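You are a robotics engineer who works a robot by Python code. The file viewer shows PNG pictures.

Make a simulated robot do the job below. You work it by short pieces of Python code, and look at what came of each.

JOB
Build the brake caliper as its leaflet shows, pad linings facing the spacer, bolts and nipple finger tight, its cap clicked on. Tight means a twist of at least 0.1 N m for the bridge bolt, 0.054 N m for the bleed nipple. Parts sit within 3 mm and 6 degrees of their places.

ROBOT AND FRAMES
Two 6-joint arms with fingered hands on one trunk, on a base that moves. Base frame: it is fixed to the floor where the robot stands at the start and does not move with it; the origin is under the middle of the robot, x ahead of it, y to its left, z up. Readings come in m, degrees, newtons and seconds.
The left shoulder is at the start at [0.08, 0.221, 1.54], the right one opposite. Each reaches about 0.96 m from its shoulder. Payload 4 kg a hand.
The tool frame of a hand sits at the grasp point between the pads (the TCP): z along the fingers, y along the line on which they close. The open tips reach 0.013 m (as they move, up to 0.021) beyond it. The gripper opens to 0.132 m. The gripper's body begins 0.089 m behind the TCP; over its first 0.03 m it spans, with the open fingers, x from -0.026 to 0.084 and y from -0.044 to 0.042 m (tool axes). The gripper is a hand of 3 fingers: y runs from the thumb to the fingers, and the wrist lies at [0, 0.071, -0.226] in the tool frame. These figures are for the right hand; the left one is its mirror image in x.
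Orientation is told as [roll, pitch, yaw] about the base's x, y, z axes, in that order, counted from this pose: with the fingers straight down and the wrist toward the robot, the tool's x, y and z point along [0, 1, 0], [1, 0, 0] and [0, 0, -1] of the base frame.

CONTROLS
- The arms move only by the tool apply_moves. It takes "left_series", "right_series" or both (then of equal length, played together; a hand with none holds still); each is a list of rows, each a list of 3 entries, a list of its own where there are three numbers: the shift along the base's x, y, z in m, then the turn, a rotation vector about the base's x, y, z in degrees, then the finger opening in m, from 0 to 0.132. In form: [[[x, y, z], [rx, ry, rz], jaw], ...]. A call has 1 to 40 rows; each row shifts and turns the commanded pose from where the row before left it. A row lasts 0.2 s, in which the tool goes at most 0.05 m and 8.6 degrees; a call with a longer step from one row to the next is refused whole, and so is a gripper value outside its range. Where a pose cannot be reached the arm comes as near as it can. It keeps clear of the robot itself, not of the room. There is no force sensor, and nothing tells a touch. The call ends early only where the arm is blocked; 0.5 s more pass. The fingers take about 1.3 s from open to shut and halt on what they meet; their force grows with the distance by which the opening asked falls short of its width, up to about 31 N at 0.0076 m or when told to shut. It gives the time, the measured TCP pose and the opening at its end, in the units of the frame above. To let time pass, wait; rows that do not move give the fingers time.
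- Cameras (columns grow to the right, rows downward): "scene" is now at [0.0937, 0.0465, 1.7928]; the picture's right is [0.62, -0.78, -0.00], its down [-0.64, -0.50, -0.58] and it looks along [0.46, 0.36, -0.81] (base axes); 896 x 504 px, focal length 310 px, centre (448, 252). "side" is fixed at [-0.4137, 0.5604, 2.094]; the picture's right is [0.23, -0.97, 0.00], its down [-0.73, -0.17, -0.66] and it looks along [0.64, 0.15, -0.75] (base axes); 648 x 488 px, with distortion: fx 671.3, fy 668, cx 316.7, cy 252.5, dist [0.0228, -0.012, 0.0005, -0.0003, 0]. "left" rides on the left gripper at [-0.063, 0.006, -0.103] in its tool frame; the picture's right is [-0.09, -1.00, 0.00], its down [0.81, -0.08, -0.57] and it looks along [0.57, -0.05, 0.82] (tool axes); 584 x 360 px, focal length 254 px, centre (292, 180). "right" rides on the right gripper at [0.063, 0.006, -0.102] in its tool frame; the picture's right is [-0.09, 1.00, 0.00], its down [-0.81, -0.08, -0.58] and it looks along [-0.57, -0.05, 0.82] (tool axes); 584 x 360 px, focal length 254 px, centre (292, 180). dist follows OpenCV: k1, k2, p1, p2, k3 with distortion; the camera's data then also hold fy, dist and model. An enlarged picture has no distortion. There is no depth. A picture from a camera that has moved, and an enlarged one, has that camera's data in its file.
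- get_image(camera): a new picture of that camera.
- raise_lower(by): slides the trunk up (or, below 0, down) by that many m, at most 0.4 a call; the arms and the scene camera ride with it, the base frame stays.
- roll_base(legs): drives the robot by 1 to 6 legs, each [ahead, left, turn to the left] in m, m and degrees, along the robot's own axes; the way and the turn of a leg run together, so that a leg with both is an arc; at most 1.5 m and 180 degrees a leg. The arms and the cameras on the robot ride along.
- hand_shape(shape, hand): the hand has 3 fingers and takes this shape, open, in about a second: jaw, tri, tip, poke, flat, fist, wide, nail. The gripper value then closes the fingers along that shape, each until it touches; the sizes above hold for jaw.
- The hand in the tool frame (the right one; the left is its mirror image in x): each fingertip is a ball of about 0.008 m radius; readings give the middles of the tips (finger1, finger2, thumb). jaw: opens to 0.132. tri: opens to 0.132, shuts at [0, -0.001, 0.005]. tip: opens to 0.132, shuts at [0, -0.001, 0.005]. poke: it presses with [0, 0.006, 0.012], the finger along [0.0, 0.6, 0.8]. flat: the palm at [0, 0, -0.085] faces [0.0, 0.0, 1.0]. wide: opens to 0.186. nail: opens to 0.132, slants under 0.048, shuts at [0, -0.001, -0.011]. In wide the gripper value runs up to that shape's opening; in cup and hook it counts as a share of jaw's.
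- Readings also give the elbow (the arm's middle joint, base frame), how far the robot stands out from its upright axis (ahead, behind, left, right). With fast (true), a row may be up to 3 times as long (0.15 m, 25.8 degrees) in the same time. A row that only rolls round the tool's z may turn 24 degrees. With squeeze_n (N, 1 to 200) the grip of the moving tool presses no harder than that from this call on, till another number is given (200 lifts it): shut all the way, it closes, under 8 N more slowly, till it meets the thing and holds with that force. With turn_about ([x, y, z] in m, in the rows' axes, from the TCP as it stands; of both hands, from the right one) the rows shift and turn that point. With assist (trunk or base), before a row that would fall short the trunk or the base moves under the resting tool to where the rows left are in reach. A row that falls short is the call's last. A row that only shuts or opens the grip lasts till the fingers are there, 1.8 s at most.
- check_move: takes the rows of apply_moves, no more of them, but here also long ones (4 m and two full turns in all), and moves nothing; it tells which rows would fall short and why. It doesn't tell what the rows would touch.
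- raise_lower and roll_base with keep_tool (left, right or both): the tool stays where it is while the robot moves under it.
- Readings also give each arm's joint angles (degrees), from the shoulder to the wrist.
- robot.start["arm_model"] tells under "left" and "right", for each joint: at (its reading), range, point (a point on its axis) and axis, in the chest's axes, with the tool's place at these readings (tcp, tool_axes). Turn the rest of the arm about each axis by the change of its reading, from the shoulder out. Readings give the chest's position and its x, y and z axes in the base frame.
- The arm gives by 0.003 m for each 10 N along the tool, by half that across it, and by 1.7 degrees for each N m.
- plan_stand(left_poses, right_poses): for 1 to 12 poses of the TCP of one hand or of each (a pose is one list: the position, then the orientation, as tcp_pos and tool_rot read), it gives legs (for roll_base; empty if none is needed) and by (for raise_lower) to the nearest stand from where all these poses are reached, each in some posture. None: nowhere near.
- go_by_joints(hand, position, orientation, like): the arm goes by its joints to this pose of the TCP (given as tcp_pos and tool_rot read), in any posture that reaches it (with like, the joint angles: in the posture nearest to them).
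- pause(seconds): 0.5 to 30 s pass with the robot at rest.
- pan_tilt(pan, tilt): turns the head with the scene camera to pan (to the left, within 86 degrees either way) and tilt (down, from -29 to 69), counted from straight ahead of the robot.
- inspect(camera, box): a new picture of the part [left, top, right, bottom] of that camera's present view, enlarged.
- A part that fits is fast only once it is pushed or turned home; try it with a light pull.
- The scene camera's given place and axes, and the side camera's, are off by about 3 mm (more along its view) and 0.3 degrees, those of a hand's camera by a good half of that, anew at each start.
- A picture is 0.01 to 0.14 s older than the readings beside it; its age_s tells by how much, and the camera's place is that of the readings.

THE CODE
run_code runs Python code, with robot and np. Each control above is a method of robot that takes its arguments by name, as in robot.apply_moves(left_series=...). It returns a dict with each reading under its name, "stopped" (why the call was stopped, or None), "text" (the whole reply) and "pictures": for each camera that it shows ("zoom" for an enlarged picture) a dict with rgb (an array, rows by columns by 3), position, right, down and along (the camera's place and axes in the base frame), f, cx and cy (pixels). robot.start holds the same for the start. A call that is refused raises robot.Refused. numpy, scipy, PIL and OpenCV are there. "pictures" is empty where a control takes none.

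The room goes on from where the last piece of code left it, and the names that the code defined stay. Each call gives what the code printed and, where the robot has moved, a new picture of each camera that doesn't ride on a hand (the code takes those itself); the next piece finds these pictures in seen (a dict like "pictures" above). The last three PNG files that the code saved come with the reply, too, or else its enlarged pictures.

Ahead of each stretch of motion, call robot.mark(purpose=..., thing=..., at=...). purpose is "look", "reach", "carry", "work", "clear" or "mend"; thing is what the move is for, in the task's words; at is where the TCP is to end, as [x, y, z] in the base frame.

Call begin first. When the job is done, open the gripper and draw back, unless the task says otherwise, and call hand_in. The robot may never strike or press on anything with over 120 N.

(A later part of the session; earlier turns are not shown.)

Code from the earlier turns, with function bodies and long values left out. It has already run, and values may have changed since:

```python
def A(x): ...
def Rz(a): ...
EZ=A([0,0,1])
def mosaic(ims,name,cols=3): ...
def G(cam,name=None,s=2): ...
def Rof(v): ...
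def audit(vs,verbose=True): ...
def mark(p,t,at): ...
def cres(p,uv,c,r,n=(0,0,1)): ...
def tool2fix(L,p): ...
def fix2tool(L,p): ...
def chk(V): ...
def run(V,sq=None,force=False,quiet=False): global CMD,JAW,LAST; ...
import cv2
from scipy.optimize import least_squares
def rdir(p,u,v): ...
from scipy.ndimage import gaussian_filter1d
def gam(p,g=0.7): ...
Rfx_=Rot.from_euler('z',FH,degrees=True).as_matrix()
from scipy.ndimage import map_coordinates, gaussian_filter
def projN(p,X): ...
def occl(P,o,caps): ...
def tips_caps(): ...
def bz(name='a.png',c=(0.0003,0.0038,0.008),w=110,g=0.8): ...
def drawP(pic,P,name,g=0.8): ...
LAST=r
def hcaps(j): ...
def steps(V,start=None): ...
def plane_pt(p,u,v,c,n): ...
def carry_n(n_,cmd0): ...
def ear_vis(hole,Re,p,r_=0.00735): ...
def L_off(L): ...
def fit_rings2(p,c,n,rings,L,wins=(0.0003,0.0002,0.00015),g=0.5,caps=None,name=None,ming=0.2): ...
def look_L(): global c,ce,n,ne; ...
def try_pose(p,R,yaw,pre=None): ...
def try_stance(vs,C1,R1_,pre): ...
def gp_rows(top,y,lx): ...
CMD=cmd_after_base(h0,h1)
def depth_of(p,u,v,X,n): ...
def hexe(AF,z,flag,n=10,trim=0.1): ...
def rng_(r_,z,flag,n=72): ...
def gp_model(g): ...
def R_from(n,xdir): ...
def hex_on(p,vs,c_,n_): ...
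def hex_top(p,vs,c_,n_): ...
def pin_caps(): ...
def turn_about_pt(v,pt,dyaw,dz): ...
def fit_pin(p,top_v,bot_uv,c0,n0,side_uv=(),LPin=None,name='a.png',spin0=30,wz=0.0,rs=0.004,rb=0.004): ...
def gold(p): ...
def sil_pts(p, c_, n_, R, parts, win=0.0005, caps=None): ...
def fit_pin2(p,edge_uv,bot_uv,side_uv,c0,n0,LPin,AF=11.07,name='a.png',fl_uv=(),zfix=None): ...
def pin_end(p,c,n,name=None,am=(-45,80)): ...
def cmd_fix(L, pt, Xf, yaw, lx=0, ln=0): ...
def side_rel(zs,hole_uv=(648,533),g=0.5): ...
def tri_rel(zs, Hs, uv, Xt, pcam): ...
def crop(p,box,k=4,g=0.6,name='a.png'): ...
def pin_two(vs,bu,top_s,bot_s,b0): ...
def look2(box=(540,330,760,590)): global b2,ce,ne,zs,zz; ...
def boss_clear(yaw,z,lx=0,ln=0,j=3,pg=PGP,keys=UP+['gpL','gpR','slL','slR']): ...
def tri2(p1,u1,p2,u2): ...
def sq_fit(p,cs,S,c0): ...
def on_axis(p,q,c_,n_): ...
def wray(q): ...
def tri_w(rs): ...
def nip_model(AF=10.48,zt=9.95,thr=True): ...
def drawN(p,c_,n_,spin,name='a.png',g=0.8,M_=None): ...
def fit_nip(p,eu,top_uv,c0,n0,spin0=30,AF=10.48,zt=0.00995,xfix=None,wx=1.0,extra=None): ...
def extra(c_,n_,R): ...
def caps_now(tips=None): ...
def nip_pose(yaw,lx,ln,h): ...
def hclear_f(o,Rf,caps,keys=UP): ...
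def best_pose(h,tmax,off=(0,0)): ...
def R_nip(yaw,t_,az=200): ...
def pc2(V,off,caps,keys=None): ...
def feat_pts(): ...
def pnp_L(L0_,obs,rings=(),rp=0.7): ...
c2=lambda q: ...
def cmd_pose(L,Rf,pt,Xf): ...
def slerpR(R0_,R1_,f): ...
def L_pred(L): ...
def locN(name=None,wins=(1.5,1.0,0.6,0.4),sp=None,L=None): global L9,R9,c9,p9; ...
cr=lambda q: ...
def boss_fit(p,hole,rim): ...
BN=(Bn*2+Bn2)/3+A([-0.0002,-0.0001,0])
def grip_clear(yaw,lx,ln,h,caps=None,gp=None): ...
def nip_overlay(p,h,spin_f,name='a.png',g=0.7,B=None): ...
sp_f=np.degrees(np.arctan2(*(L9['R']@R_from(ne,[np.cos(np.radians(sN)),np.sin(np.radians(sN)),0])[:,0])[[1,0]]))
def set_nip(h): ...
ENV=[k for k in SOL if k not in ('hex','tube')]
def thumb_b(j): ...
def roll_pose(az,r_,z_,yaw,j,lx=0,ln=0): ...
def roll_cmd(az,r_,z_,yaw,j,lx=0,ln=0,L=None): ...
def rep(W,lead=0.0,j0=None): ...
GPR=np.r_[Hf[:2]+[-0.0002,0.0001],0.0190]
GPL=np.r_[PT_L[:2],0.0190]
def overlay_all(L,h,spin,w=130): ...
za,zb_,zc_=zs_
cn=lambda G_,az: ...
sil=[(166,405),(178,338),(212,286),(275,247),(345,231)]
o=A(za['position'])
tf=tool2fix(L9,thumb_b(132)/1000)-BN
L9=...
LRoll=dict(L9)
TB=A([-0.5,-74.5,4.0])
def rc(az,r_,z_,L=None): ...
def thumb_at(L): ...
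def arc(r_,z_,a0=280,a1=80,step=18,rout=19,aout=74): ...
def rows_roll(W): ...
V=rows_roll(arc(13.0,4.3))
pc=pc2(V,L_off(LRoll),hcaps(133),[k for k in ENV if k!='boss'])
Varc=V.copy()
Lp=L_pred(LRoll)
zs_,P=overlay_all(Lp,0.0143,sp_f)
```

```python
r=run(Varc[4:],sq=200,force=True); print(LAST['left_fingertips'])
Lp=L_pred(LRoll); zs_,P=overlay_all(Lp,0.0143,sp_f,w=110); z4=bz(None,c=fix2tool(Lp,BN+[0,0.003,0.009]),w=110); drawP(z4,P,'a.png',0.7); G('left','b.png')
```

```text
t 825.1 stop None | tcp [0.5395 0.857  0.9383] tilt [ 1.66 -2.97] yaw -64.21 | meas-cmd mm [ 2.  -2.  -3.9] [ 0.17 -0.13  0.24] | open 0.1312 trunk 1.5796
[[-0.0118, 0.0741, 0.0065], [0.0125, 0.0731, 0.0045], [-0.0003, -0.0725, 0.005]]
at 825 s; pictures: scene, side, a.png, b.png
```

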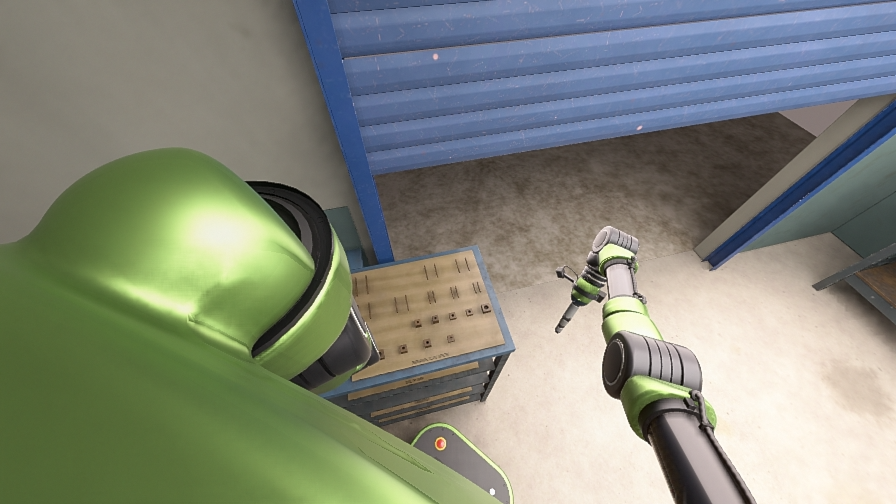

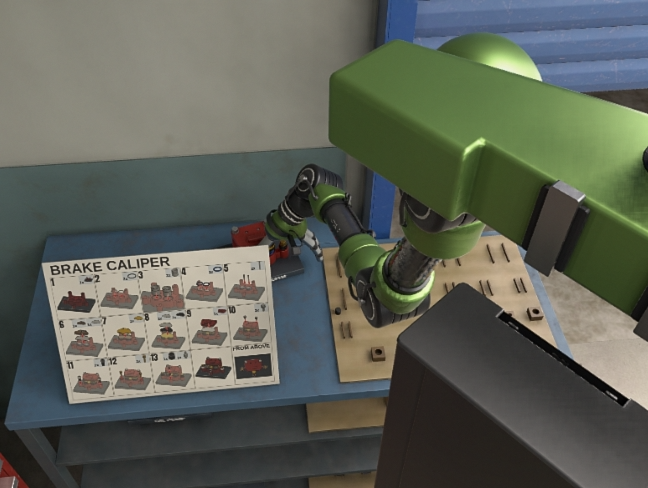

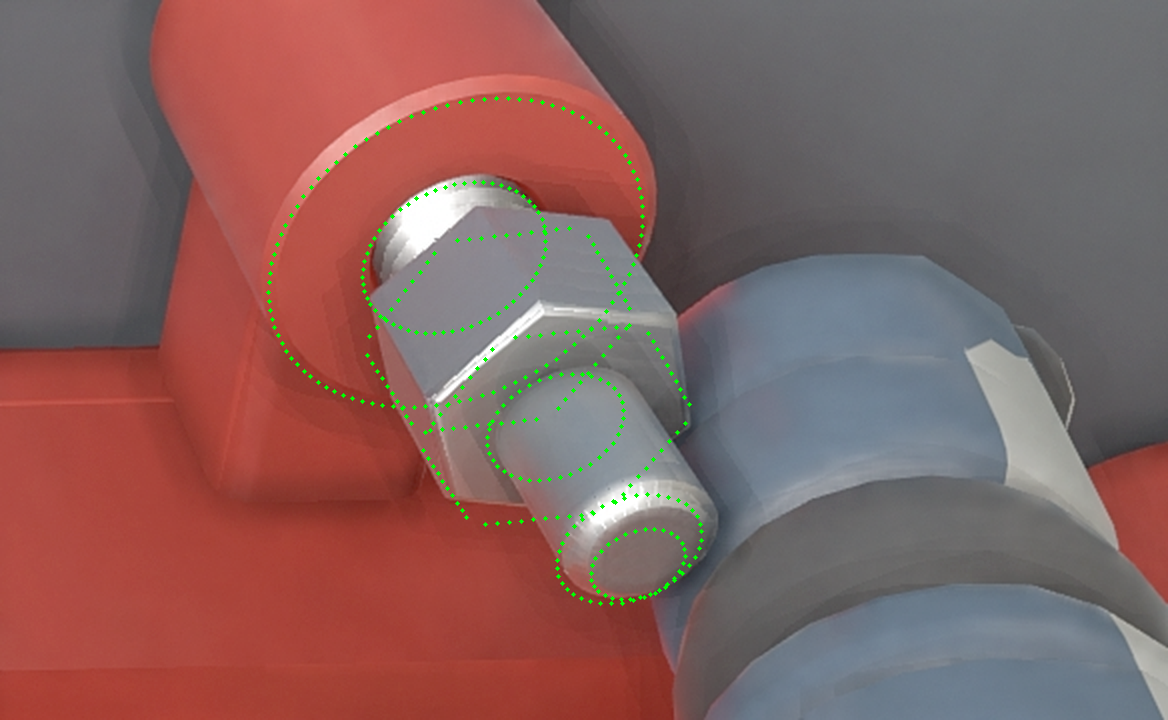

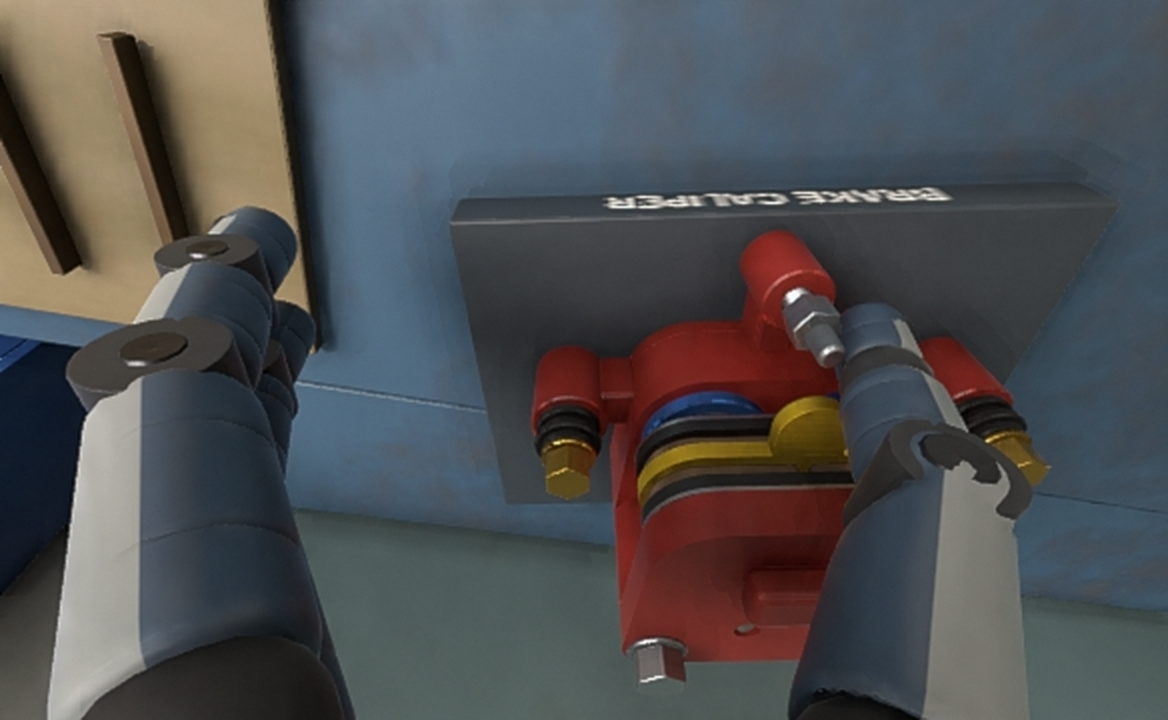

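```python
def nip_auto(p,Lp,h0,name='a.png',spin0=None,show=True,caps=None):
    # edge fit of the boss rim (hand shift) and of the nipple (height, spin)
    Gm=gaussian_filter(gam(p,0.7)['rgb'].astype(float),(1.0,1.0,0)); o=A(p['position']); H_,W_=Gm.shape[:2]; Rm=Lp['R']; caps=tips_caps() if caps is None else caps
    of=tool2fix(Lp,o); az=np.degrees(np.arctan2(*(of-BN)[[1,0]]))
    def ringp(r_,z_,a0,a1,n_): a=np.radians(np.linspace(a0,a1,n_)); N=np.c_[np.cos(a),np.sin(a),0*a]; return N*r_+[0,0,z_],N
    def hexp(AF,z_,sp,front=None):
        M_=hexe(AF,z_,0,n=9,trim=0.15); R=Rz(sp); P=M_[:,:3]@R.T; N=np.c_[M_[:,3:5],0*M_[:,0]]@R.T; return P,N
    def edges(P,N,win):
        ts=np.linspace(-win,win,41); idx=[];uv=[];st=[]
        for i,(X,n_) in enumerate(zip(P,N)):
            q=projN(p,((BN+(X+ts[:,None]*n_)/1000)-Lp['p'])@Rm)
            if q.min()<2 or q[:,0].max()>W_-3 or q[:,1].max()>H_-3: continue
            pr=np.stack([map_coordinates(Gm[:,:,c],[q[:,1],q[:,0]],order=1) for c in range(3)],1); gr=gaussian_filter1d(np.linalg.norm(np.gradient(pr,axis=0),axis=1)/np.linalg.norm(q[1]-q[0]),1.0); k=gr.argmax()
            if 0<k<40 and gr[k]>0.8: idx.append(i); uv.append(q[k]); st.append(gr[k])
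        return np.array(idx,int),np.array(uv).reshape(-1,2),np.array(st)
    def dist(P,N,uv):
        D=(A(p['along'])+np.outer((uv[:,0]-p['cx'])/p['f'],p['right'])+np.outer((uv[:,1]-p['cy'])/p['f'],p['down']))@Rm.T; oo=(of-BN)*1000
        X=oo+D*((P[:,2]-oo[2])/D[:,2])[:,None]; return ((X-P)*N).sum(1)
    def vis(P): return ~occl(((BN+P/1000)-Lp['p'])@Rm,o,caps)
    d=np.zeros(3)
    for win in (1.6,0.8,0.45):
        # outer silhouette of the boss (both flanks) and the bright chamfer
        P1,N1=ringp(8.9,0,az-65,az+65,40); a=np.radians([az-87,az+87]); P2=np.array([[9.5*np.cos(t),9.5*np.sin(t),z_] for t in a for z_ in np.linspace(-2,-16,10)]); N2=P2*[1,1,0]/9.5; P3,N3=ringp(9.5,-19.8,az-70,az+70,25)
        P=np.vstack([P1,P2]); N=np.vstack([N1,N2]); ok=vis(P+d); P,N=P[ok],N[ok]
        if win>1:
            best=None
            for dx in np.arange(-2.4,2.5,0.2):
                for dy in np.arange(-2.4,2.5,0.2):
                    def smp(r_): q=projN(p,((BN+(ringp(r_,0,az-60,az+60,30)[0]+[dx,dy,0])/1000)-Lp['p'])@Rm); return map_coordinates(Gm[:,:,1],[q[:,1],q[:,0]],order=1,mode='nearest')
                    sc=np.minimum(smp(9.05)-smp(8.65),25).sum()+np.minimum(smp(9.4)-smp(10.1),25).sum()
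                    if best is None or sc>best[0]: best=(sc,dx,dy)
            d[:2]=best[1:]; continue
        idx,uv,st=edges(P+d,N,min(win,0.4)); s=least_squares(lambda x:dist(P[idx]+np.r_[x,0],N[idx],uv),d[:2],loss='cauchy',f_scale=0.05); d[:2]=s.x
    L=dict(Lp); L['p']=Lp['p']-d/1000; L['cmd']=CMD.copy()
    def model(h,sp):
        Pt,Nt=hexp(10.75,h-0.15,sp); Pb,Nb=hexp(10.95,h-8.15,sp); v=(of-BN)*1000-d; v[2]=0; v/=np.linalg.norm(v)
        ft=(Pt@v>-3.0); fb=(Nb@v>0.15); Pr,Nr=ringp(3.25,h+9.0,az+115,az+245,16)
        return np.vstack([Pt,Pb,Pr])+d,np.vstack([Nt,Nb,Nr]),np.r_[ft,fb,np.ones(16,bool)]
    Ge=np.sqrt(sum(g_**2 for c in range(3) for g_ in np.gradient(Gm[:,:,c]))); Ge=gaussian_filter(np.minimum(Ge,8),1.5); best=None
    for h in np.arange(h0*1000-2.6,h0*1000+0.6,0.1):
        for sp in np.arange(0,60,2.):
            P,N,ok=model(h,sp); q=projN(p,((BN+P[ok]/1000)-Lp['p'])@Rm); sc=map_coordinates(Ge,[q[:,1],q[:,0]],order=1,mode='nearest').mean()
            if best is None or sc>best[0]: best=(sc,h,sp)
    x=A(best[1:])
    for win in (0.4,0.3):
        P,N,ok=model(*x); ok&=vis(P); ii=np.where(ok)[0]; idx,uv,st=edges(P[ii],N[ii],win); ii=ii[idx]
        s=least_squares(lambda y:dist(model(*y)[0][ii],model(*y)[1][ii],uv),x,loss='cauchy',f_scale=0.08,x_scale=[0.1,1]); x=s.x
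    if show: print('hand off',(-d[:2]).round(2),'hex top %.2f spin %.1f'%(x[0],x[1]%60),'inl',int((abs(s.fun)<0.12).sum()),len(s.fun),'thumb',thumb_at(L))
    if name:
        P,N,ok=model(*x); drawP(p,((BN+np.vstack([P[ok],ringp(8.9,0,az-90,az+90,60)[0]+d])/1000)-Lp['p'])@Rm,name,0.7)
    return L,x[0]/1000,x[1]%60
Lq,h1_,sp1=nip_auto(z4,Lp,0.0143); print('start spin',sp_f%60)
Lq0,h0_,sp0=nip_auto(za,LRoll,0.0143,name='b.png',caps=[])
```

```text
hand off [ 0.3  -0.31] hex top 13.41 spin 53.1 inl 40 64 thumb (np.float64(18.79), np.float64(72.9), np.float64(4.3))
start spin 5.981017386927718
hand off [-0.18  0.2 ] hex top 14.49 spin 6.5 inl 49 69 thumb (np.float64(18.73), np.float64(269.9), np.float64(4.19))
at 825 s; pictures: a.png, b.png
```

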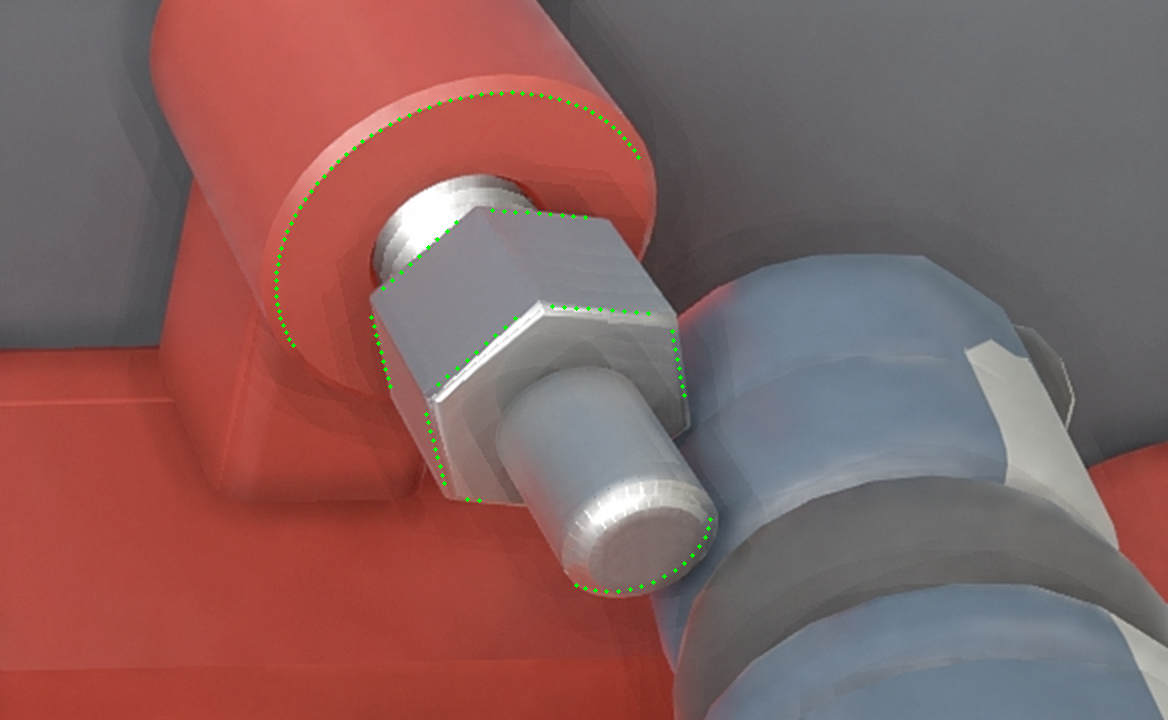

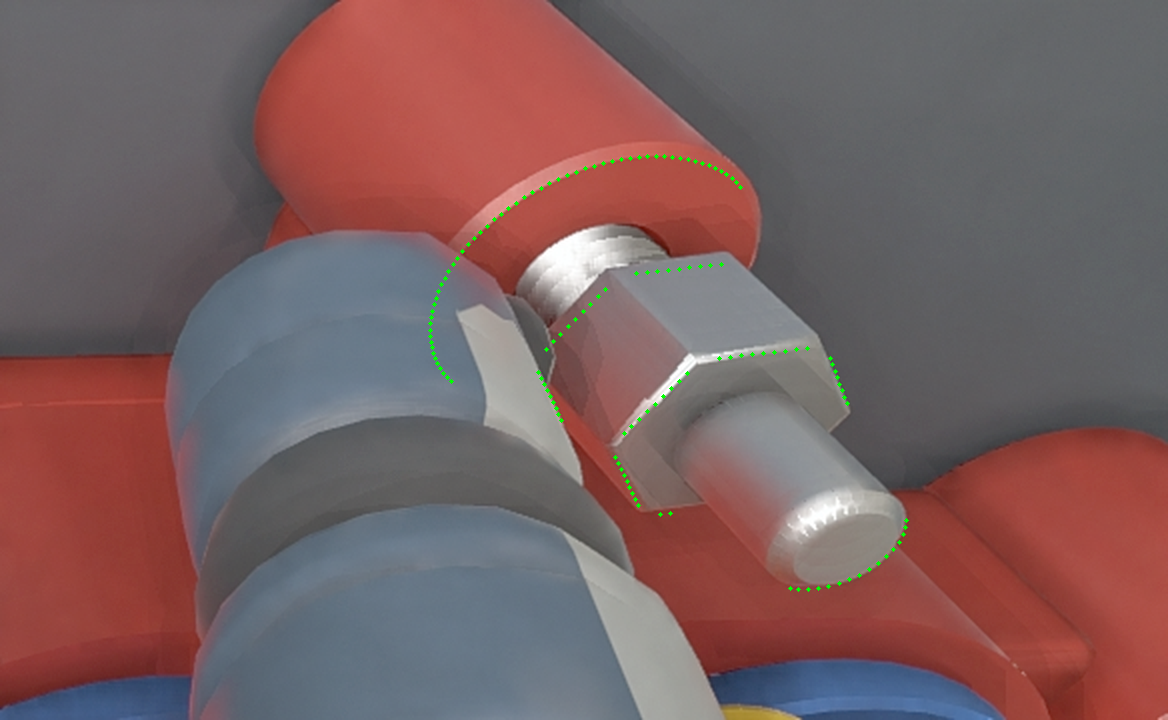

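```python
HN=h1_
def cycle_rows(r_,z_,a0=250,a1=80,step=20,rout=19,aout=74,afrom=74,zfrom=None):
    zf=z_ if zfrom is None else zfrom; nb=7; f=(np.arange(1,nb+1))/nb
    W=[(afrom+(a0-afrom)*np.interp(k,[0,0.15,0.85,1],[0,0.10,0.9,1]),rout+0.5*np.sin(np.pi*k)-(1.2 if k==1 else 0),zf+(z_-zf)*k) for k in f]
    n_=int(np.ceil((a0-10-a1)/step)); W+=[(a0-3,15.0,z_),(a0-12,r_+0.3,z_)]+[(a,r_,z_) for a in np.linspace(a0-12,a1,n_+1)[1:]]+[(a1-4,15.5,z_),(aout,rout,z_)]
    return rows_roll(W)
def look_nip(name='a.png'):
    global HN,SPN_,z4,Lq
    Lp=L_pred(LRoll); z4=bz(None,c=fix2tool(Lp,BN+[0,0.003,0.007]),w=100); Lq,HN,SPN_=nip_auto(z4,Lp,HN,name=name)
V=cycle_rows(13.0,3.6,zfrom=4.3); pc=pc2(V,L_off(LRoll),hcaps(133),[k for k in ENV if k!='boss']); print(len(V),steps(V),min(pc),chk(V))
r=run(V,sq=200); look_nip()
```

```text
19 (np.float64(0.0097), np.float64(0.0)) (3.6, 'tm', 'tab') ok
t 829.2 stop None | tcp [0.5392 0.8571 0.9373] tilt [ 1.76 -2.92] yaw -64.01 | meas-cmd mm [ 1.7 -1.9 -4.2] [ 0.27 -0.08  0.43] | open 0.1318 trunk 1.5796
hand off [ 0.02 -0.87] hex top 13.71 spin 56.2 inl 33 64 thumb (np.float64(18.17), np.float64(73.2), np.float64(3.6))
at 829 s; pictures: scene, side, a.png
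```

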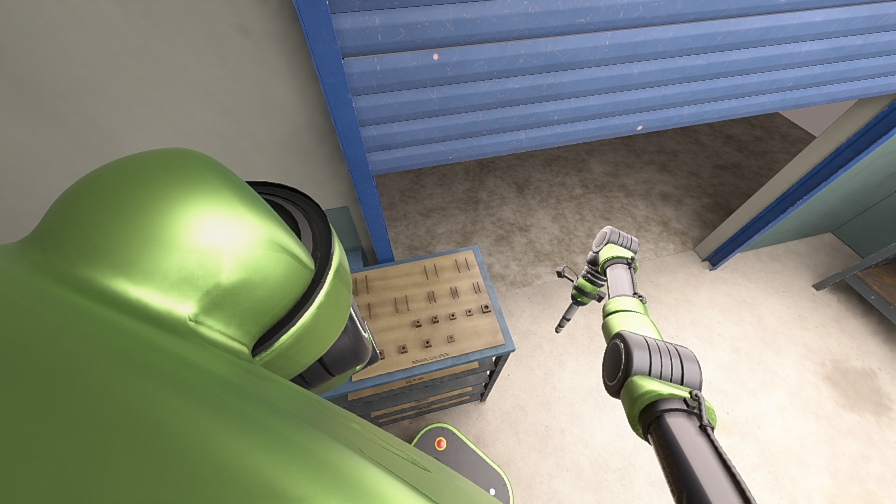

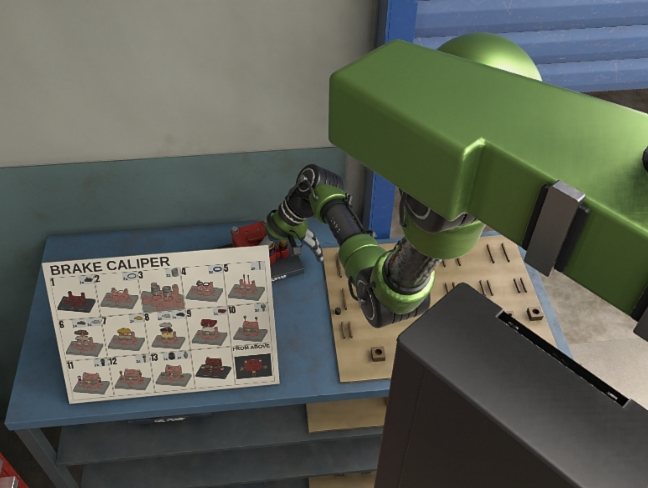

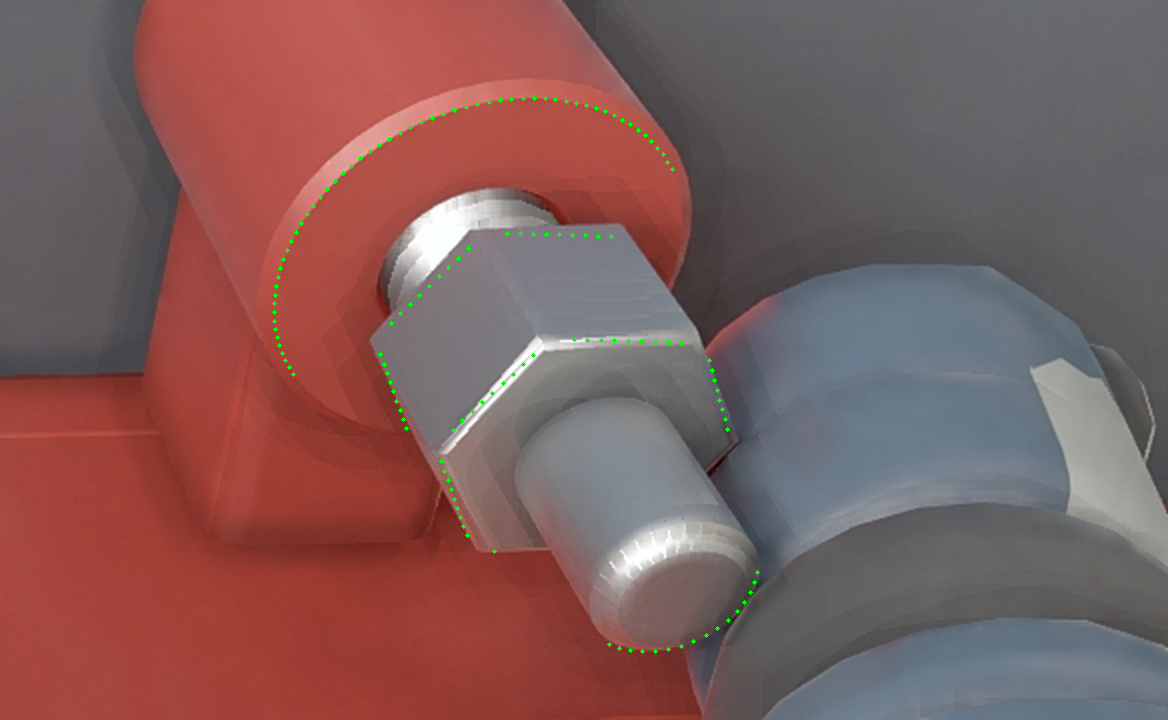

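```python
def Lpred_at(L,cmd):
    Ln=dict(L); Ln['p']=L['p']+Rfx_.T@(cmd[:3]-L['cmd'][:3]); Ln['R']=Rfx_.T@Rof(cmd)@Rof(L['cmd']).T@Rfx_@L['R']; Ln['cmd']=cmd[:6].copy(); return Ln
Lp1=Lpred_at(LRoll,Varc[-1]); zs1=bz(None,c=fix2tool(Lp1,BN+[0,0.003,0.009]),w=110); Lp2=L_pred(LRoll)
D_=[(za,LRoll,[(694,357),(815,345),(850,411),(643,510),(613,446)],[(606,270),(727,253)],(851,549),[(470,250),(520,202),(590,165),(660,153),(720,163),(752,195)]),
    (zs1,Lp1,[(540,304),(677,320),(689,425),(449,497),(434,403)],[(476,207),(610,221),(371,296)],(645,554),[(285,235),(330,168),(420,109),(500,92),(580,104),(635,150)]),
    (z4,Lp2,[(541,342),(697,335),(737,442),(479,550),(440,453)],[(469,229),(622,225),(371,342)],(679,602),[(283,270),(330,190),(420,122),(520,97),(600,107),(668,160)])]
def nip_manual(p,L,top,bot,tube,rim,HH=None,Rc_=6.2,TT=None,show=True):
    ne_=L['R'].T@EZ
    def res(x):
        d=np.r_[x[:2],0]/1000; out=list(cres(p,np.array(rim,float),fix2tool(L,BN+d),0.0089,ne_)*1e3*2)
        for qs,h,R_ in ((top,x[2]-0.15,Rc_),(bot,x[2]-(x[4] if HH is None else HH),Rc_+0.1)):
            for q in qs:
                X=(tool2fix(L,plane_pt(p,*q,fix2tool(L,BN+[0,0,h/1000]),ne_))-BN-d)[:2]*1000; a=np.degrees(np.arctan2(X[1],X[0])); da=(a-x[3]-30+30)%60-30
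                out+=[np.hypot(*X)-R_,np.radians(da)*6]
        X=(tool2fix(L,plane_pt(p,*tube,fix2tool(L,BN+[0,0,(x[2]+(x[5] if TT is None else TT))/1000]),ne_))-BN-d)[:2]*1000; out+=list(X)
        return np.r_[out,(x[4]-8.2)*0.01,(x[5]-10)*0.01]
    ss=[least_squares(res,[0,0,13.5,s0,8.2,10],loss='soft_l1',f_scale=0.1) for s0 in (0,15,30,45)]; s=min(ss,key=lambda s:s.cost)
    if show: print('off',s.x[:2].round(2),'h %.2f spin %.1f hexH %.2f tube %.2f rms %.2f'%(s.x[2],s.x[3]%60,s.x[4],s.x[5],np.sqrt(np.mean(s.fun**2))))
    return s.x
for d_ in D_: nip_manual(*d_)
```

```text
off [0.06 0.03] h 14.12 spin 9.8 hexH 8.63 tube 10.18 rms 0.18
off [-0.38  0.32] h 13.75 spin 51.1 hexH 8.42 tube 10.26 rms 0.11
off [-0.07  0.98] h 13.58 spin 1.0 hexH 8.55 tube 10.09 rms 0.09
at 829 s; pictures: 3848_zoom.png
```

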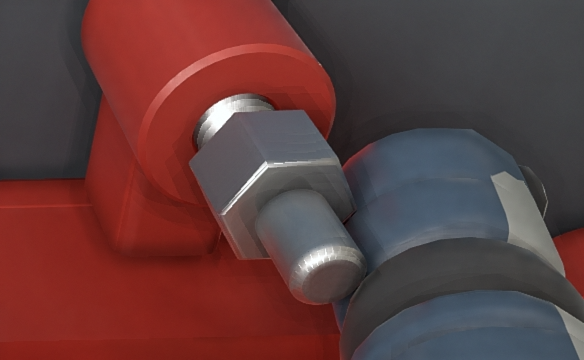

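```python
LRoll['p']=LRoll['p']+A([0.0002,-0.0006,0]); HN=0.0136
def cycle_rows(r_,z_,a0=250,a1=82,step=18,rout=19,aout=74,afrom=74,zfrom=None):
    zf=z_ if zfrom is None else zfrom; nb=7; f=(np.arange(1,nb+1))/nb
    W=[(afrom+(a0-afrom)*np.interp(k,[0,0.15,0.85,1],[0,0.10,0.9,1]),rout+0.5*np.sin(np.pi*k)-(1.2 if k==1 else 0),zf+(z_-zf)*k) for k in f]
    n_=int(np.ceil((a0-30-a1)/step)); W+=[(a0-3,14.5,z_),(a0-13,r_+1.4,z_),(a0-30,r_+0.4,z_)]+[(a,r_,z_) for a in np.linspace(a0-30,a1,n_+1)[1:]]+[(a1-5,14.5,z_),(aout,rout,z_)]
    return rows_roll(W)
def look_nip(name='a.png'):
    global z4,Lp
    Lp=L_pred(LRoll); z4=bz(name,c=fix2tool(Lp,BN+[0,0.003,0.007]),w=100,g=0.7)
V=cycle_rows(11.0,3.8,zfrom=3.6); pc=pc2(V,L_off(LRoll),hcaps(133),[k for k in ENV if k!='boss']); print(len(V),steps(V),min(pc),chk(V))
r=run(V,sq=200); look_nip()
```

```text
20 (np.float64(0.0097), np.float64(0.0)) (3.2, 'td', 'tab') ok
t 833.8 stop None | tcp [0.54   0.8571 0.9377] tilt [ 1.66 -2.97] yaw -64.21 | meas-cmd mm [ 3.  -2.3 -4. ] [ 0.17 -0.13  0.24] | open 0.1317 trunk 1.5796
at 834 s; pictures: scene, side, a.png
```

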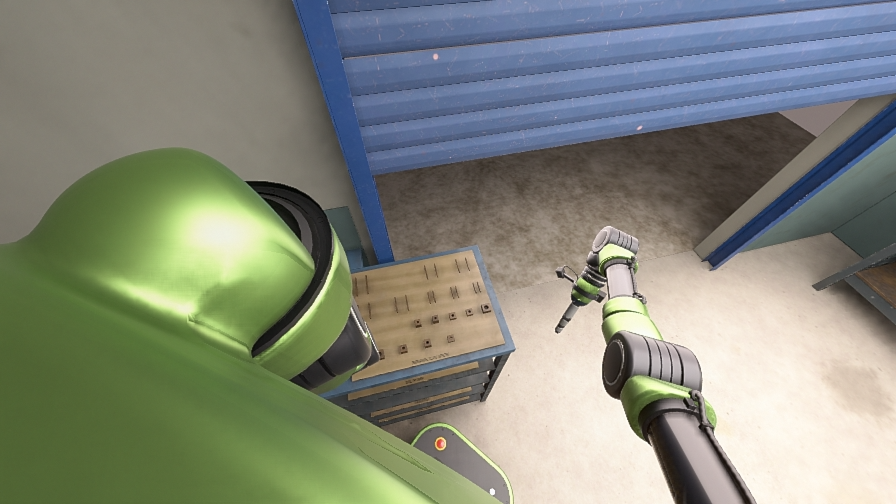

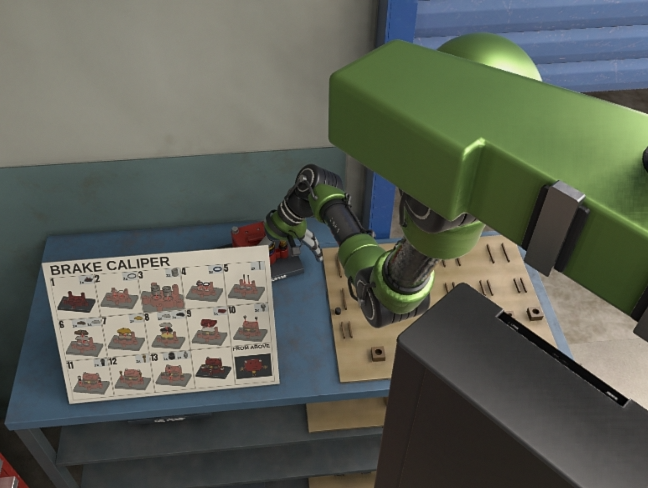

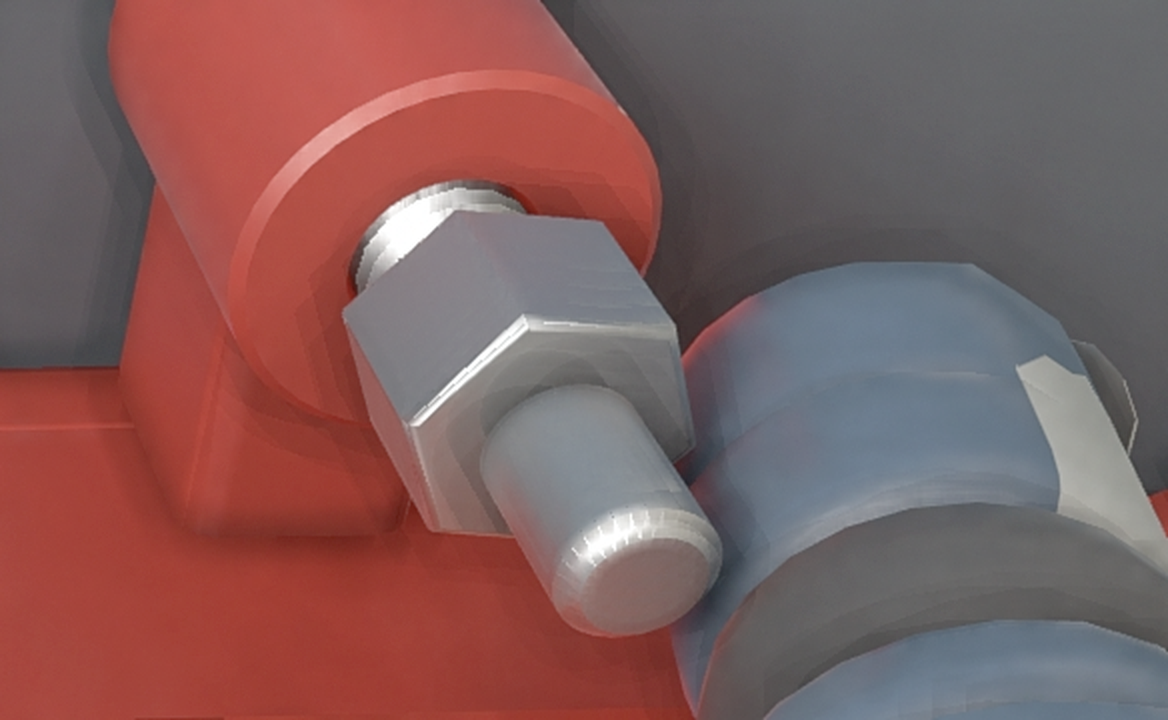

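```python
x3=nip_manual(z4,Lp,[(525,318),(675,327),(692,447),(431,529),(413,426)],[(455,211),(602,222),(343,313)],(644,588),[(250,255),(300,180),(390,113),(490,89),(570,98),(635,148)])
```

```text
off [-0.42 -0.43] h 13.23 spin 53.1 hexH 8.40 tube 10.26 rms 0.13
at 834 s; pictures: none, as the robot has not moved
```

```python
V=cycle_rows(11.0,3.6,zfrom=3.8); azs=[None]*len(V)
def az_of(v): X=tool2fix(Lpred_at(LRoll,v),TB/1000)-BN; return round(np.degrees(np.arctan2(X[1],X[0]))%360),round(np.hypot(*X[:2])*1000,1)
print([az_of(v) for v in V])
ims=[]; recs=[]; i0=0
for i1 in (11,12,13,14,15,16,17,18,20):
    r=run(V[i0:i1],sq=200,force=True,quiet=True); i0=i1
    Lp=L_pred(LRoll); z_=bz(None,c=fix2tool(Lp,BN+[0,0.0,0.007]),w=100); recs.append((z_,Lp,az_of(V[i1-1]),LAST['left_fingertips'][2],A(LAST['left_tcp_pos'])-CMD[:3]))
    im=gam(z_,0.7)['rgb'][30:690,250:910].copy(); im=cv2.resize(im,(400,400),interpolation=cv2.INTER_AREA); cv2.putText(im,str(az_of(V[i1-1])),(5,20),0,0.6,(0,255,0),2); ims.append(im)
    print(recs[-1][2:4],(Rfx_.T@recs[-1][4]*1000).round(1))
mosaic(ims,'a.png',cols=3)
```

```text
[(91, np.float64(19.2)), (119, np.float64(19.4)), (148, np.float64(19.5)), (176, np.float64(19.5)), (205, np.float64(19.4)), (233, np.float64(19.2)), (250, np.float64(17.8)), (247, np.float64(14.5)), (237, np.float64(12.4)), (220, np.float64(11.4)), (203, np.float64(11.0)), (185, np.float64(11.0)), (168, np.float64(11.0)), (151, np.float64(11.0)), (134, np.float64(11.0)), (116, np.float64(11.0)), (99, np.float64(11.0)), (82, np.float64(11.0)), (77, np.float64(14.5)), (74, np.float64(19.0))]
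((203, np.float64(11.0)), [-0.0001, -0.0708, 0.0065]) [-0.1 -5.9 -3.7]
((185, np.float64(11.0)), [0.0001, -0.0791, 0.0021]) [ 1.1 -1.9 -3.9]
((168, np.float64(11.0)), [-0.0006, -0.0756, 0.0036]) [ 0.4 -1.7 -3.8]
((151, np.float64(11.0)), [-0.0006, -0.0756, 0.0036]) [ 0.4 -1.5 -5. ]
((134, np.float64(11.0)), [-0.0002, -0.0769, 0.0037]) [ 0.3 -1.8 -4.6]
((116, np.float64(11.0)), [0.0002, -0.0767, 0.0026]) [-0.2 -0.6 -4.6]
((99, np.float64(11.0)), [-0.0007, -0.0775, 0.0035]) [ 1.1 -0.8 -3.3]
((82, np.float64(11.0)), [-0.0005, -0.0762, 0.0039]) [ 0.4  0.6 -3.6]
((74, np.float64(19.0)), [0.0001, -0.0715, 0.0055]) [ 0.8 -2.6 -4. ]
at 843 s; pictures: scene, side, a.png
```

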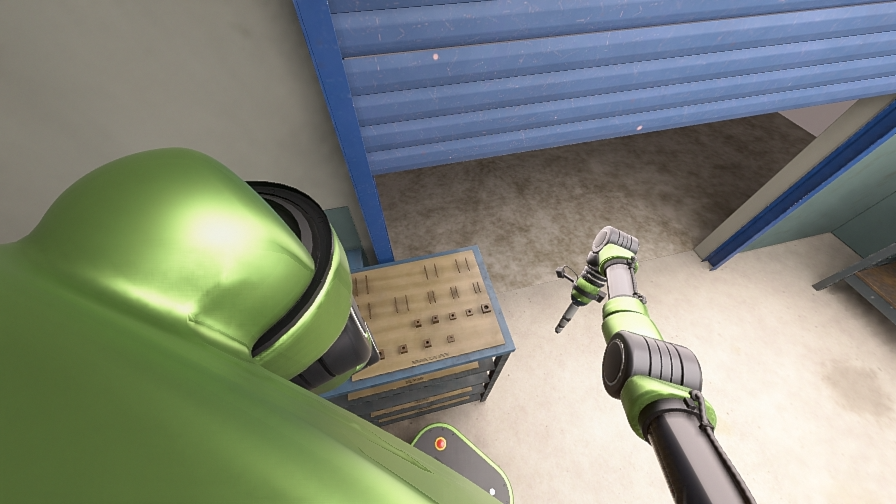

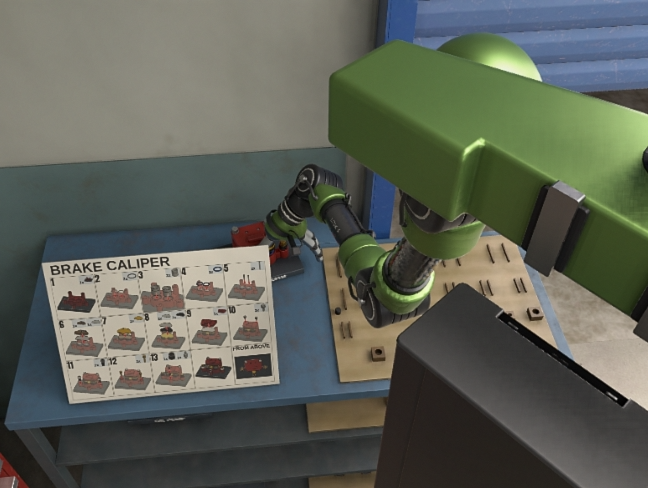

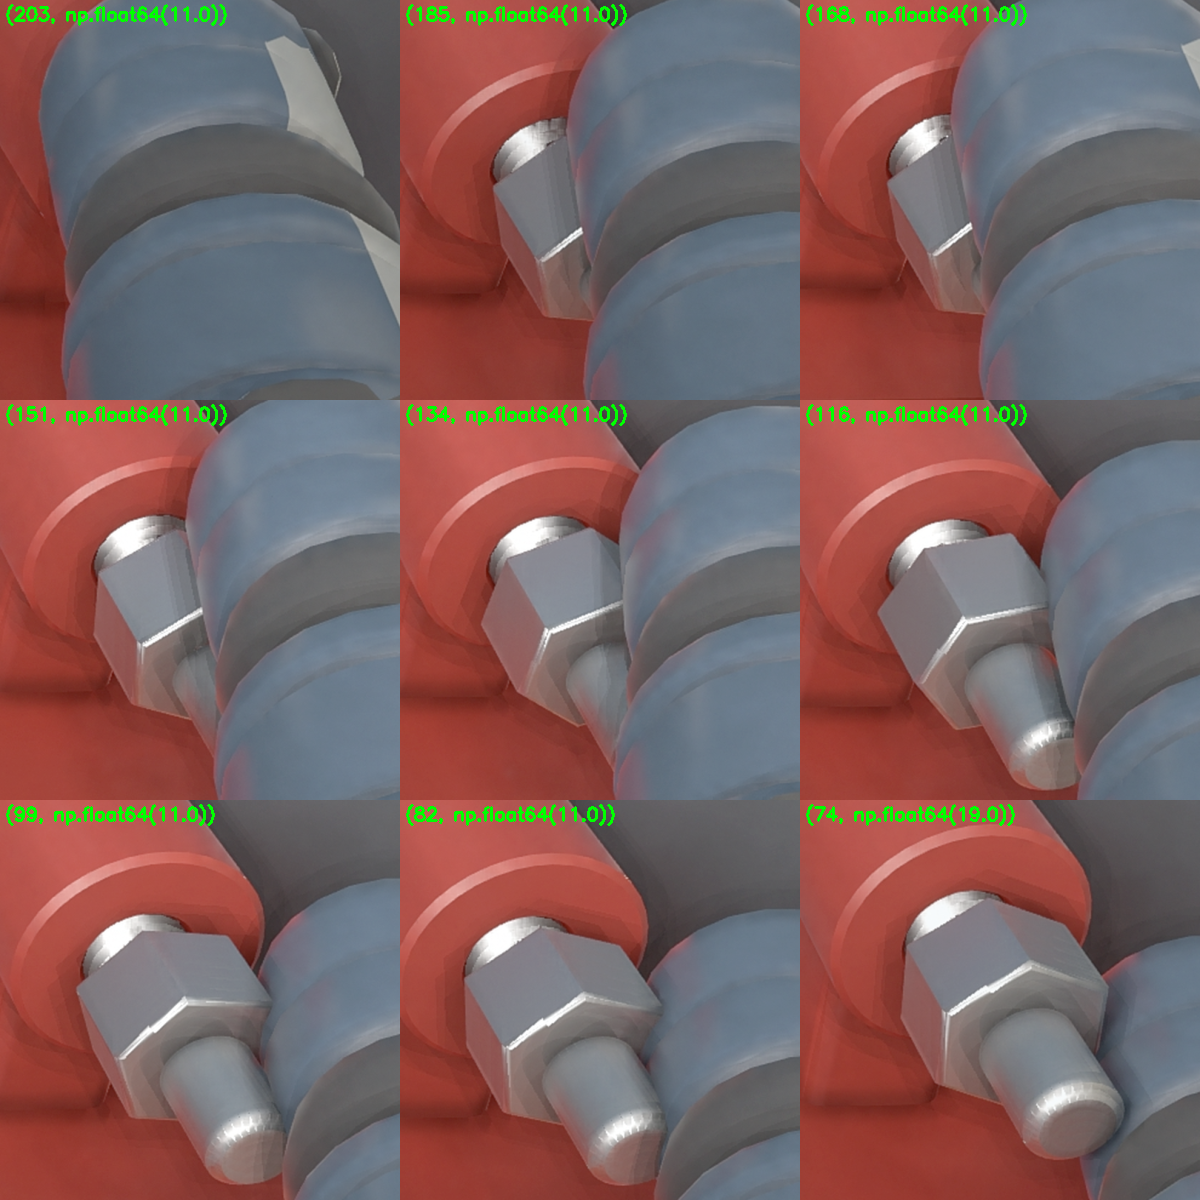

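```python
def rim_shift(p,Lp,arcs):
    Gm=gaussian_filter(gam(p,0.7)['rgb'].astype(float),(1.0,1.0,0)); a=np.radians(np.linspace(*arcs,40)); N=np.c_[np.cos(a),np.sin(a),0*a]; best=None
    for step,rng,c_ in ((0.25,4,(0,0)),(0.05,0.3,None)):
        c_=best[1:] if c_ is None else c_
        for dx in np.arange(-rng,rng+1e-6,step)+c_[0]:
            for dy in np.arange(-rng,rng+1e-6,step)+c_[1]:
                def smp(r_): q=projN(p,((BN+(N*r_+[dx,dy,0])/1000)-Lp['p'])@Lp['R']); return map_coordinates(Gm[:,:,1],[q[:,1],q[:,0]],order=1,mode='nearest')
                sc=np.clip(smp(9.02)-smp(8.75),-10,25).sum()+np.clip(smp(9.4)-smp(10.1),-10,25).sum()*0.5
                if best is None or sc>best[0]: best=(sc,dx,dy)
    L=dict(Lp); L['p']=Lp['p']-A([best[1],best[2],0])/1000; return L,best
def thumb_sil(p,y0=-74.5):
    # left outline of the thumb's ball against the red body
    im=gaussian_filter(p['rgb'].astype(float),(1,1,0)); B_=im[...,2]-im[...,0]; o=A(p['position']); c_=A([-0.0005,y0/1000,0.004]); d=(c_-o)/np.linalg.norm(c_-o); e1=A(p['right'])-d*(A(p['right'])@d); e1/=np.linalg.norm(e1); e2=np.cross(d,e1); uv=[]
    for a in np.radians(np.arange(190,265,4)):
        ts=np.linspace(0.006,0.0125,60); q=projN(p,c_+ts[:,None]*(np.cos(a)*e1+np.sin(a)*e2))
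        if q.min()<2: continue
        pr=np.stack([map_coordinates(im[...,k],[q[:,1],q[:,0]],order=1) for k in range(3)],1); g_=np.linalg.norm(np.gradient(pr,axis=0),axis=1); uv.append(q[g_.argmax()])
    s=least_squares(lambda x:[np.linalg.norm(np.cross(A([-0.5,x[0],4.0])-o*1000,rdir(p,*q)/np.linalg.norm(rdir(p,*q))))-9.1 for q in uv],[y0],loss='cauchy',f_scale=0.1); return s.x[0],int((abs(s.fun)<0.25).sum()),len(uv)
for z_,Lp_,az_,tip,_ in recs[1:]:
    L_,b_=rim_shift(z_,Lp_,(215,300)); ty=thumb_sil(z_); X=tool2fix(L_,A([-0.5,ty[0],4])/1000)-BN
    print(az_,'hand off',np.round([-b_[1],-b_[2]],2),'thumb y',np.round(ty,2),'true r %.1f az %.0f'%(np.hypot(*X[:2])*1000,np.degrees(np.arctan2(X[1],X[0]))%360))
look_nip()
```

```text
(185, np.float64(11.0)) hand off [-1.55  0.7 ] thumb y [-55.58   1.     9.  ] true r 24.2 az 232
(168, np.float64(11.0)) hand off [-0.8   1.35] thumb y [-74.44   8.    10.  ] true r 12.1 az 163
(151, np.float64(11.0)) hand off [-1.35  1.35] thumb y [-73.92  11.    11.  ] true r 12.6 az 151
(134, np.float64(11.0)) hand off [-1.4   1.25] thumb y [-74.71  12.    14.  ] true r 13.0 az 134
(116, np.float64(11.0)) hand off [-1.75  1.55] thumb y [-74.91  18.    19.  ] true r 13.5 az 119
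(99, np.float64(11.0)) hand off [-1.1  1.8] thumb y [-76.02  15.    19.  ] true r 14.4 az 101
(82, np.float64(11.0)) hand off [-1.5   2.65] thumb y [-75.24  13.    19.  ] true r 14.3 az 89
(74, np.float64(19.0)) hand off [0.8 0.4] thumb y [-69.61   3.    19.  ] true r 14.8 az 69
at 843 s; pictures: a.png
```

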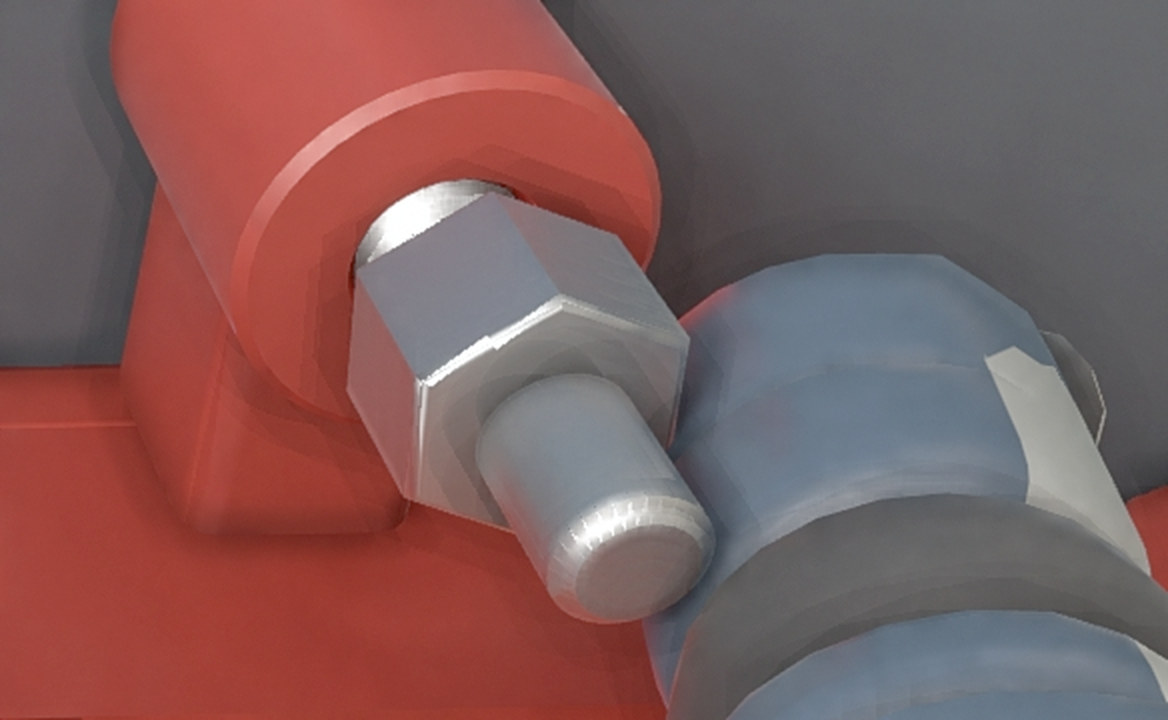

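```python
x4=nip_manual(z4,Lp,[(560,298),(688,342),(412,497),(422,385)],[(497,193),(616,236),(357,268),(347,388)],(640,578),[(252,255),(302,180),(392,113),(490,89),(570,98),(635,148)])
for (z_,Lp_,az_,tip,_),q in zip(recs[1:8],[(140,262),(138,260),(140,243),(151,228),(165,220),(187,198),(183,194)]):
    L_,b_=rim_shift(z_,Lp_,(215,300)); uv=(250+q[0]*1.65,30+q[1]*1.65); X=(tool2fix(L_,plane_pt(z_,*uv,fix2tool(L_,BN+[0,0,0.0128]),L_['R'].T@EZ))-BN)[:2]*1000
    print(az_[0],'corner r %.2f az %.0f -> flat normals mod 60: %.0f'%(np.hypot(*X),np.degrees(np.arctan2(X[1],X[0]))%360,(np.degrees(np.arctan2(X[1],X[0]))+30)%60))
```

```text
off [-0.52 -0.44] h 12.47 spin 37.9 hexH 8.50 tube 10.33 rms 0.13
185 corner r 5.92 az 265 -> flat normals mod 60: 55
168 corner r 5.37 az 268 -> flat normals mod 60: 58
151 corner r 6.19 az 251 -> flat normals mod 60: 41
134 corner r 6.06 az 235 -> flat normals mod 60: 25
116 corner r 6.08 az 222 -> flat normals mod 60: 12
99 corner r 6.29 az 204 -> flat normals mod 60: 54
82 corner r 6.43 az 197 -> flat normals mod 60: 47
at 843 s; pictures: none, as the robot has not moved
```

```python
def cycle2(rf,rp,z_,zfrom,a0=238,a1=84,step=18,rout=19,aout=75,afrom=75):
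    nb=6; f=(np.arange(1,nb+1))/nb
    W=[(afrom+(a0-afrom)*np.interp(k,[0,0.17,0.83,1],[0,0.12,0.9,1]),rout+0.5*np.sin(np.pi*k)-(1.5 if k==1 else 0),zfrom+(z_-zfrom)*k) for k in f]
    rr=lambda a: np.interp(a,[80,105,150,200],[rp,rp,rf,rf]); n_=int(np.ceil((a0-32-a1)/step))
    W+=[(a0-4,13.5,z_),(a0-15,rf+1.5,z_)]+[(a,rr(a),z_) for a in np.linspace(a0-32,a1,n_+1)]+[(a1-6,14.5,z_),(aout,rout,z_)]
    return rows_roll(W)
V=cycle2(9.0,10.0,2.9,3.6,afrom=74); pc=pc2(V,L_off(LRoll),hcaps(133),[k for k in ENV if k!='boss']); print(len(V),steps(V),min(pc),chk(V),[az_of(v) for v in V])
def stepwise(V,stops):
    global recs
    ims=[]; recs=[]; i0=0
    for i1 in stops:
        r=run(V[i0:i1],sq=200,force=True,quiet=True); i0=i1
        Lp=L_pred(LRoll); z_=bz(None,c=fix2tool(Lp,BN+[0,0.0,0.007]),w=100); recs.append((z_,Lp,az_of(V[i1-1]),LAST['left_fingertips'][2],A(LAST['left_tcp_pos'])-CMD[:3]))
        im=gam(z_,0.7)['rgb'][30:690,250:910].copy(); im=cv2.resize(im,(400,400),interpolation=cv2.INTER_AREA); cv2.putText(im,str(az_of(V[i1-1])[0]),(5,20),0,0.6,(0,255,0),2); ims.append(im)
        print(recs[-1][2:4],(Rfx_.T@recs[-1][4]*1000).round(1))
    mosaic(ims,'b.png',cols=3)
stepwise(V,(11,12,13,14,15,len(V))); look_nip()
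```

```text
18 (np.float64(0.0108), np.float64(0.0)) (3.1, 'tm', 'tab') ok [(93, np.float64(19.3)), (125, np.float64(19.4)), (158, np.float64(19.5)), (190, np.float64(19.4)), (222, np.float64(19.2)), (238, np.float64(17.5)), (234, np.float64(13.5)), (223, np.float64(10.5)), (206, np.float64(9.0)), (189, np.float64(9.0)), (171, np.float64(9.0)), (154, np.float64(9.0)), (136, np.float64(9.3)), (119, np.float64(9.7)), (101, np.float64(10.0)), (84, np.float64(10.0)), (78, np.float64(14.5)), (75, np.float64(19.0))]
((171, np.float64(9.0)), [0.0005, -0.0794, 0.0023]) [ 1.3 -2.  -4.5]
((154, np.float64(9.0)), [-0.0005, -0.0772, 0.0037]) [ 1.2 -1.3 -2.8]
((136, np.float64(9.3)), [-0.0003, -0.0748, 0.0037]) [-0.6 -1.6 -3.6]
((119, np.float64(9.7)), [0.0004, -0.0742, 0.0051]) [-0.7 -1.6 -3.4]
((101, np.float64(10.0)), [-0.0004, -0.075, 0.0043]) [-1.2 -1.6 -3.6]
((75, np.float64(19.0)), [-0.0006, -0.0727, 0.0054]) [ 1.8 -2.9 -3.5]
at 851 s; pictures: scene, side, b.png, a.png
```

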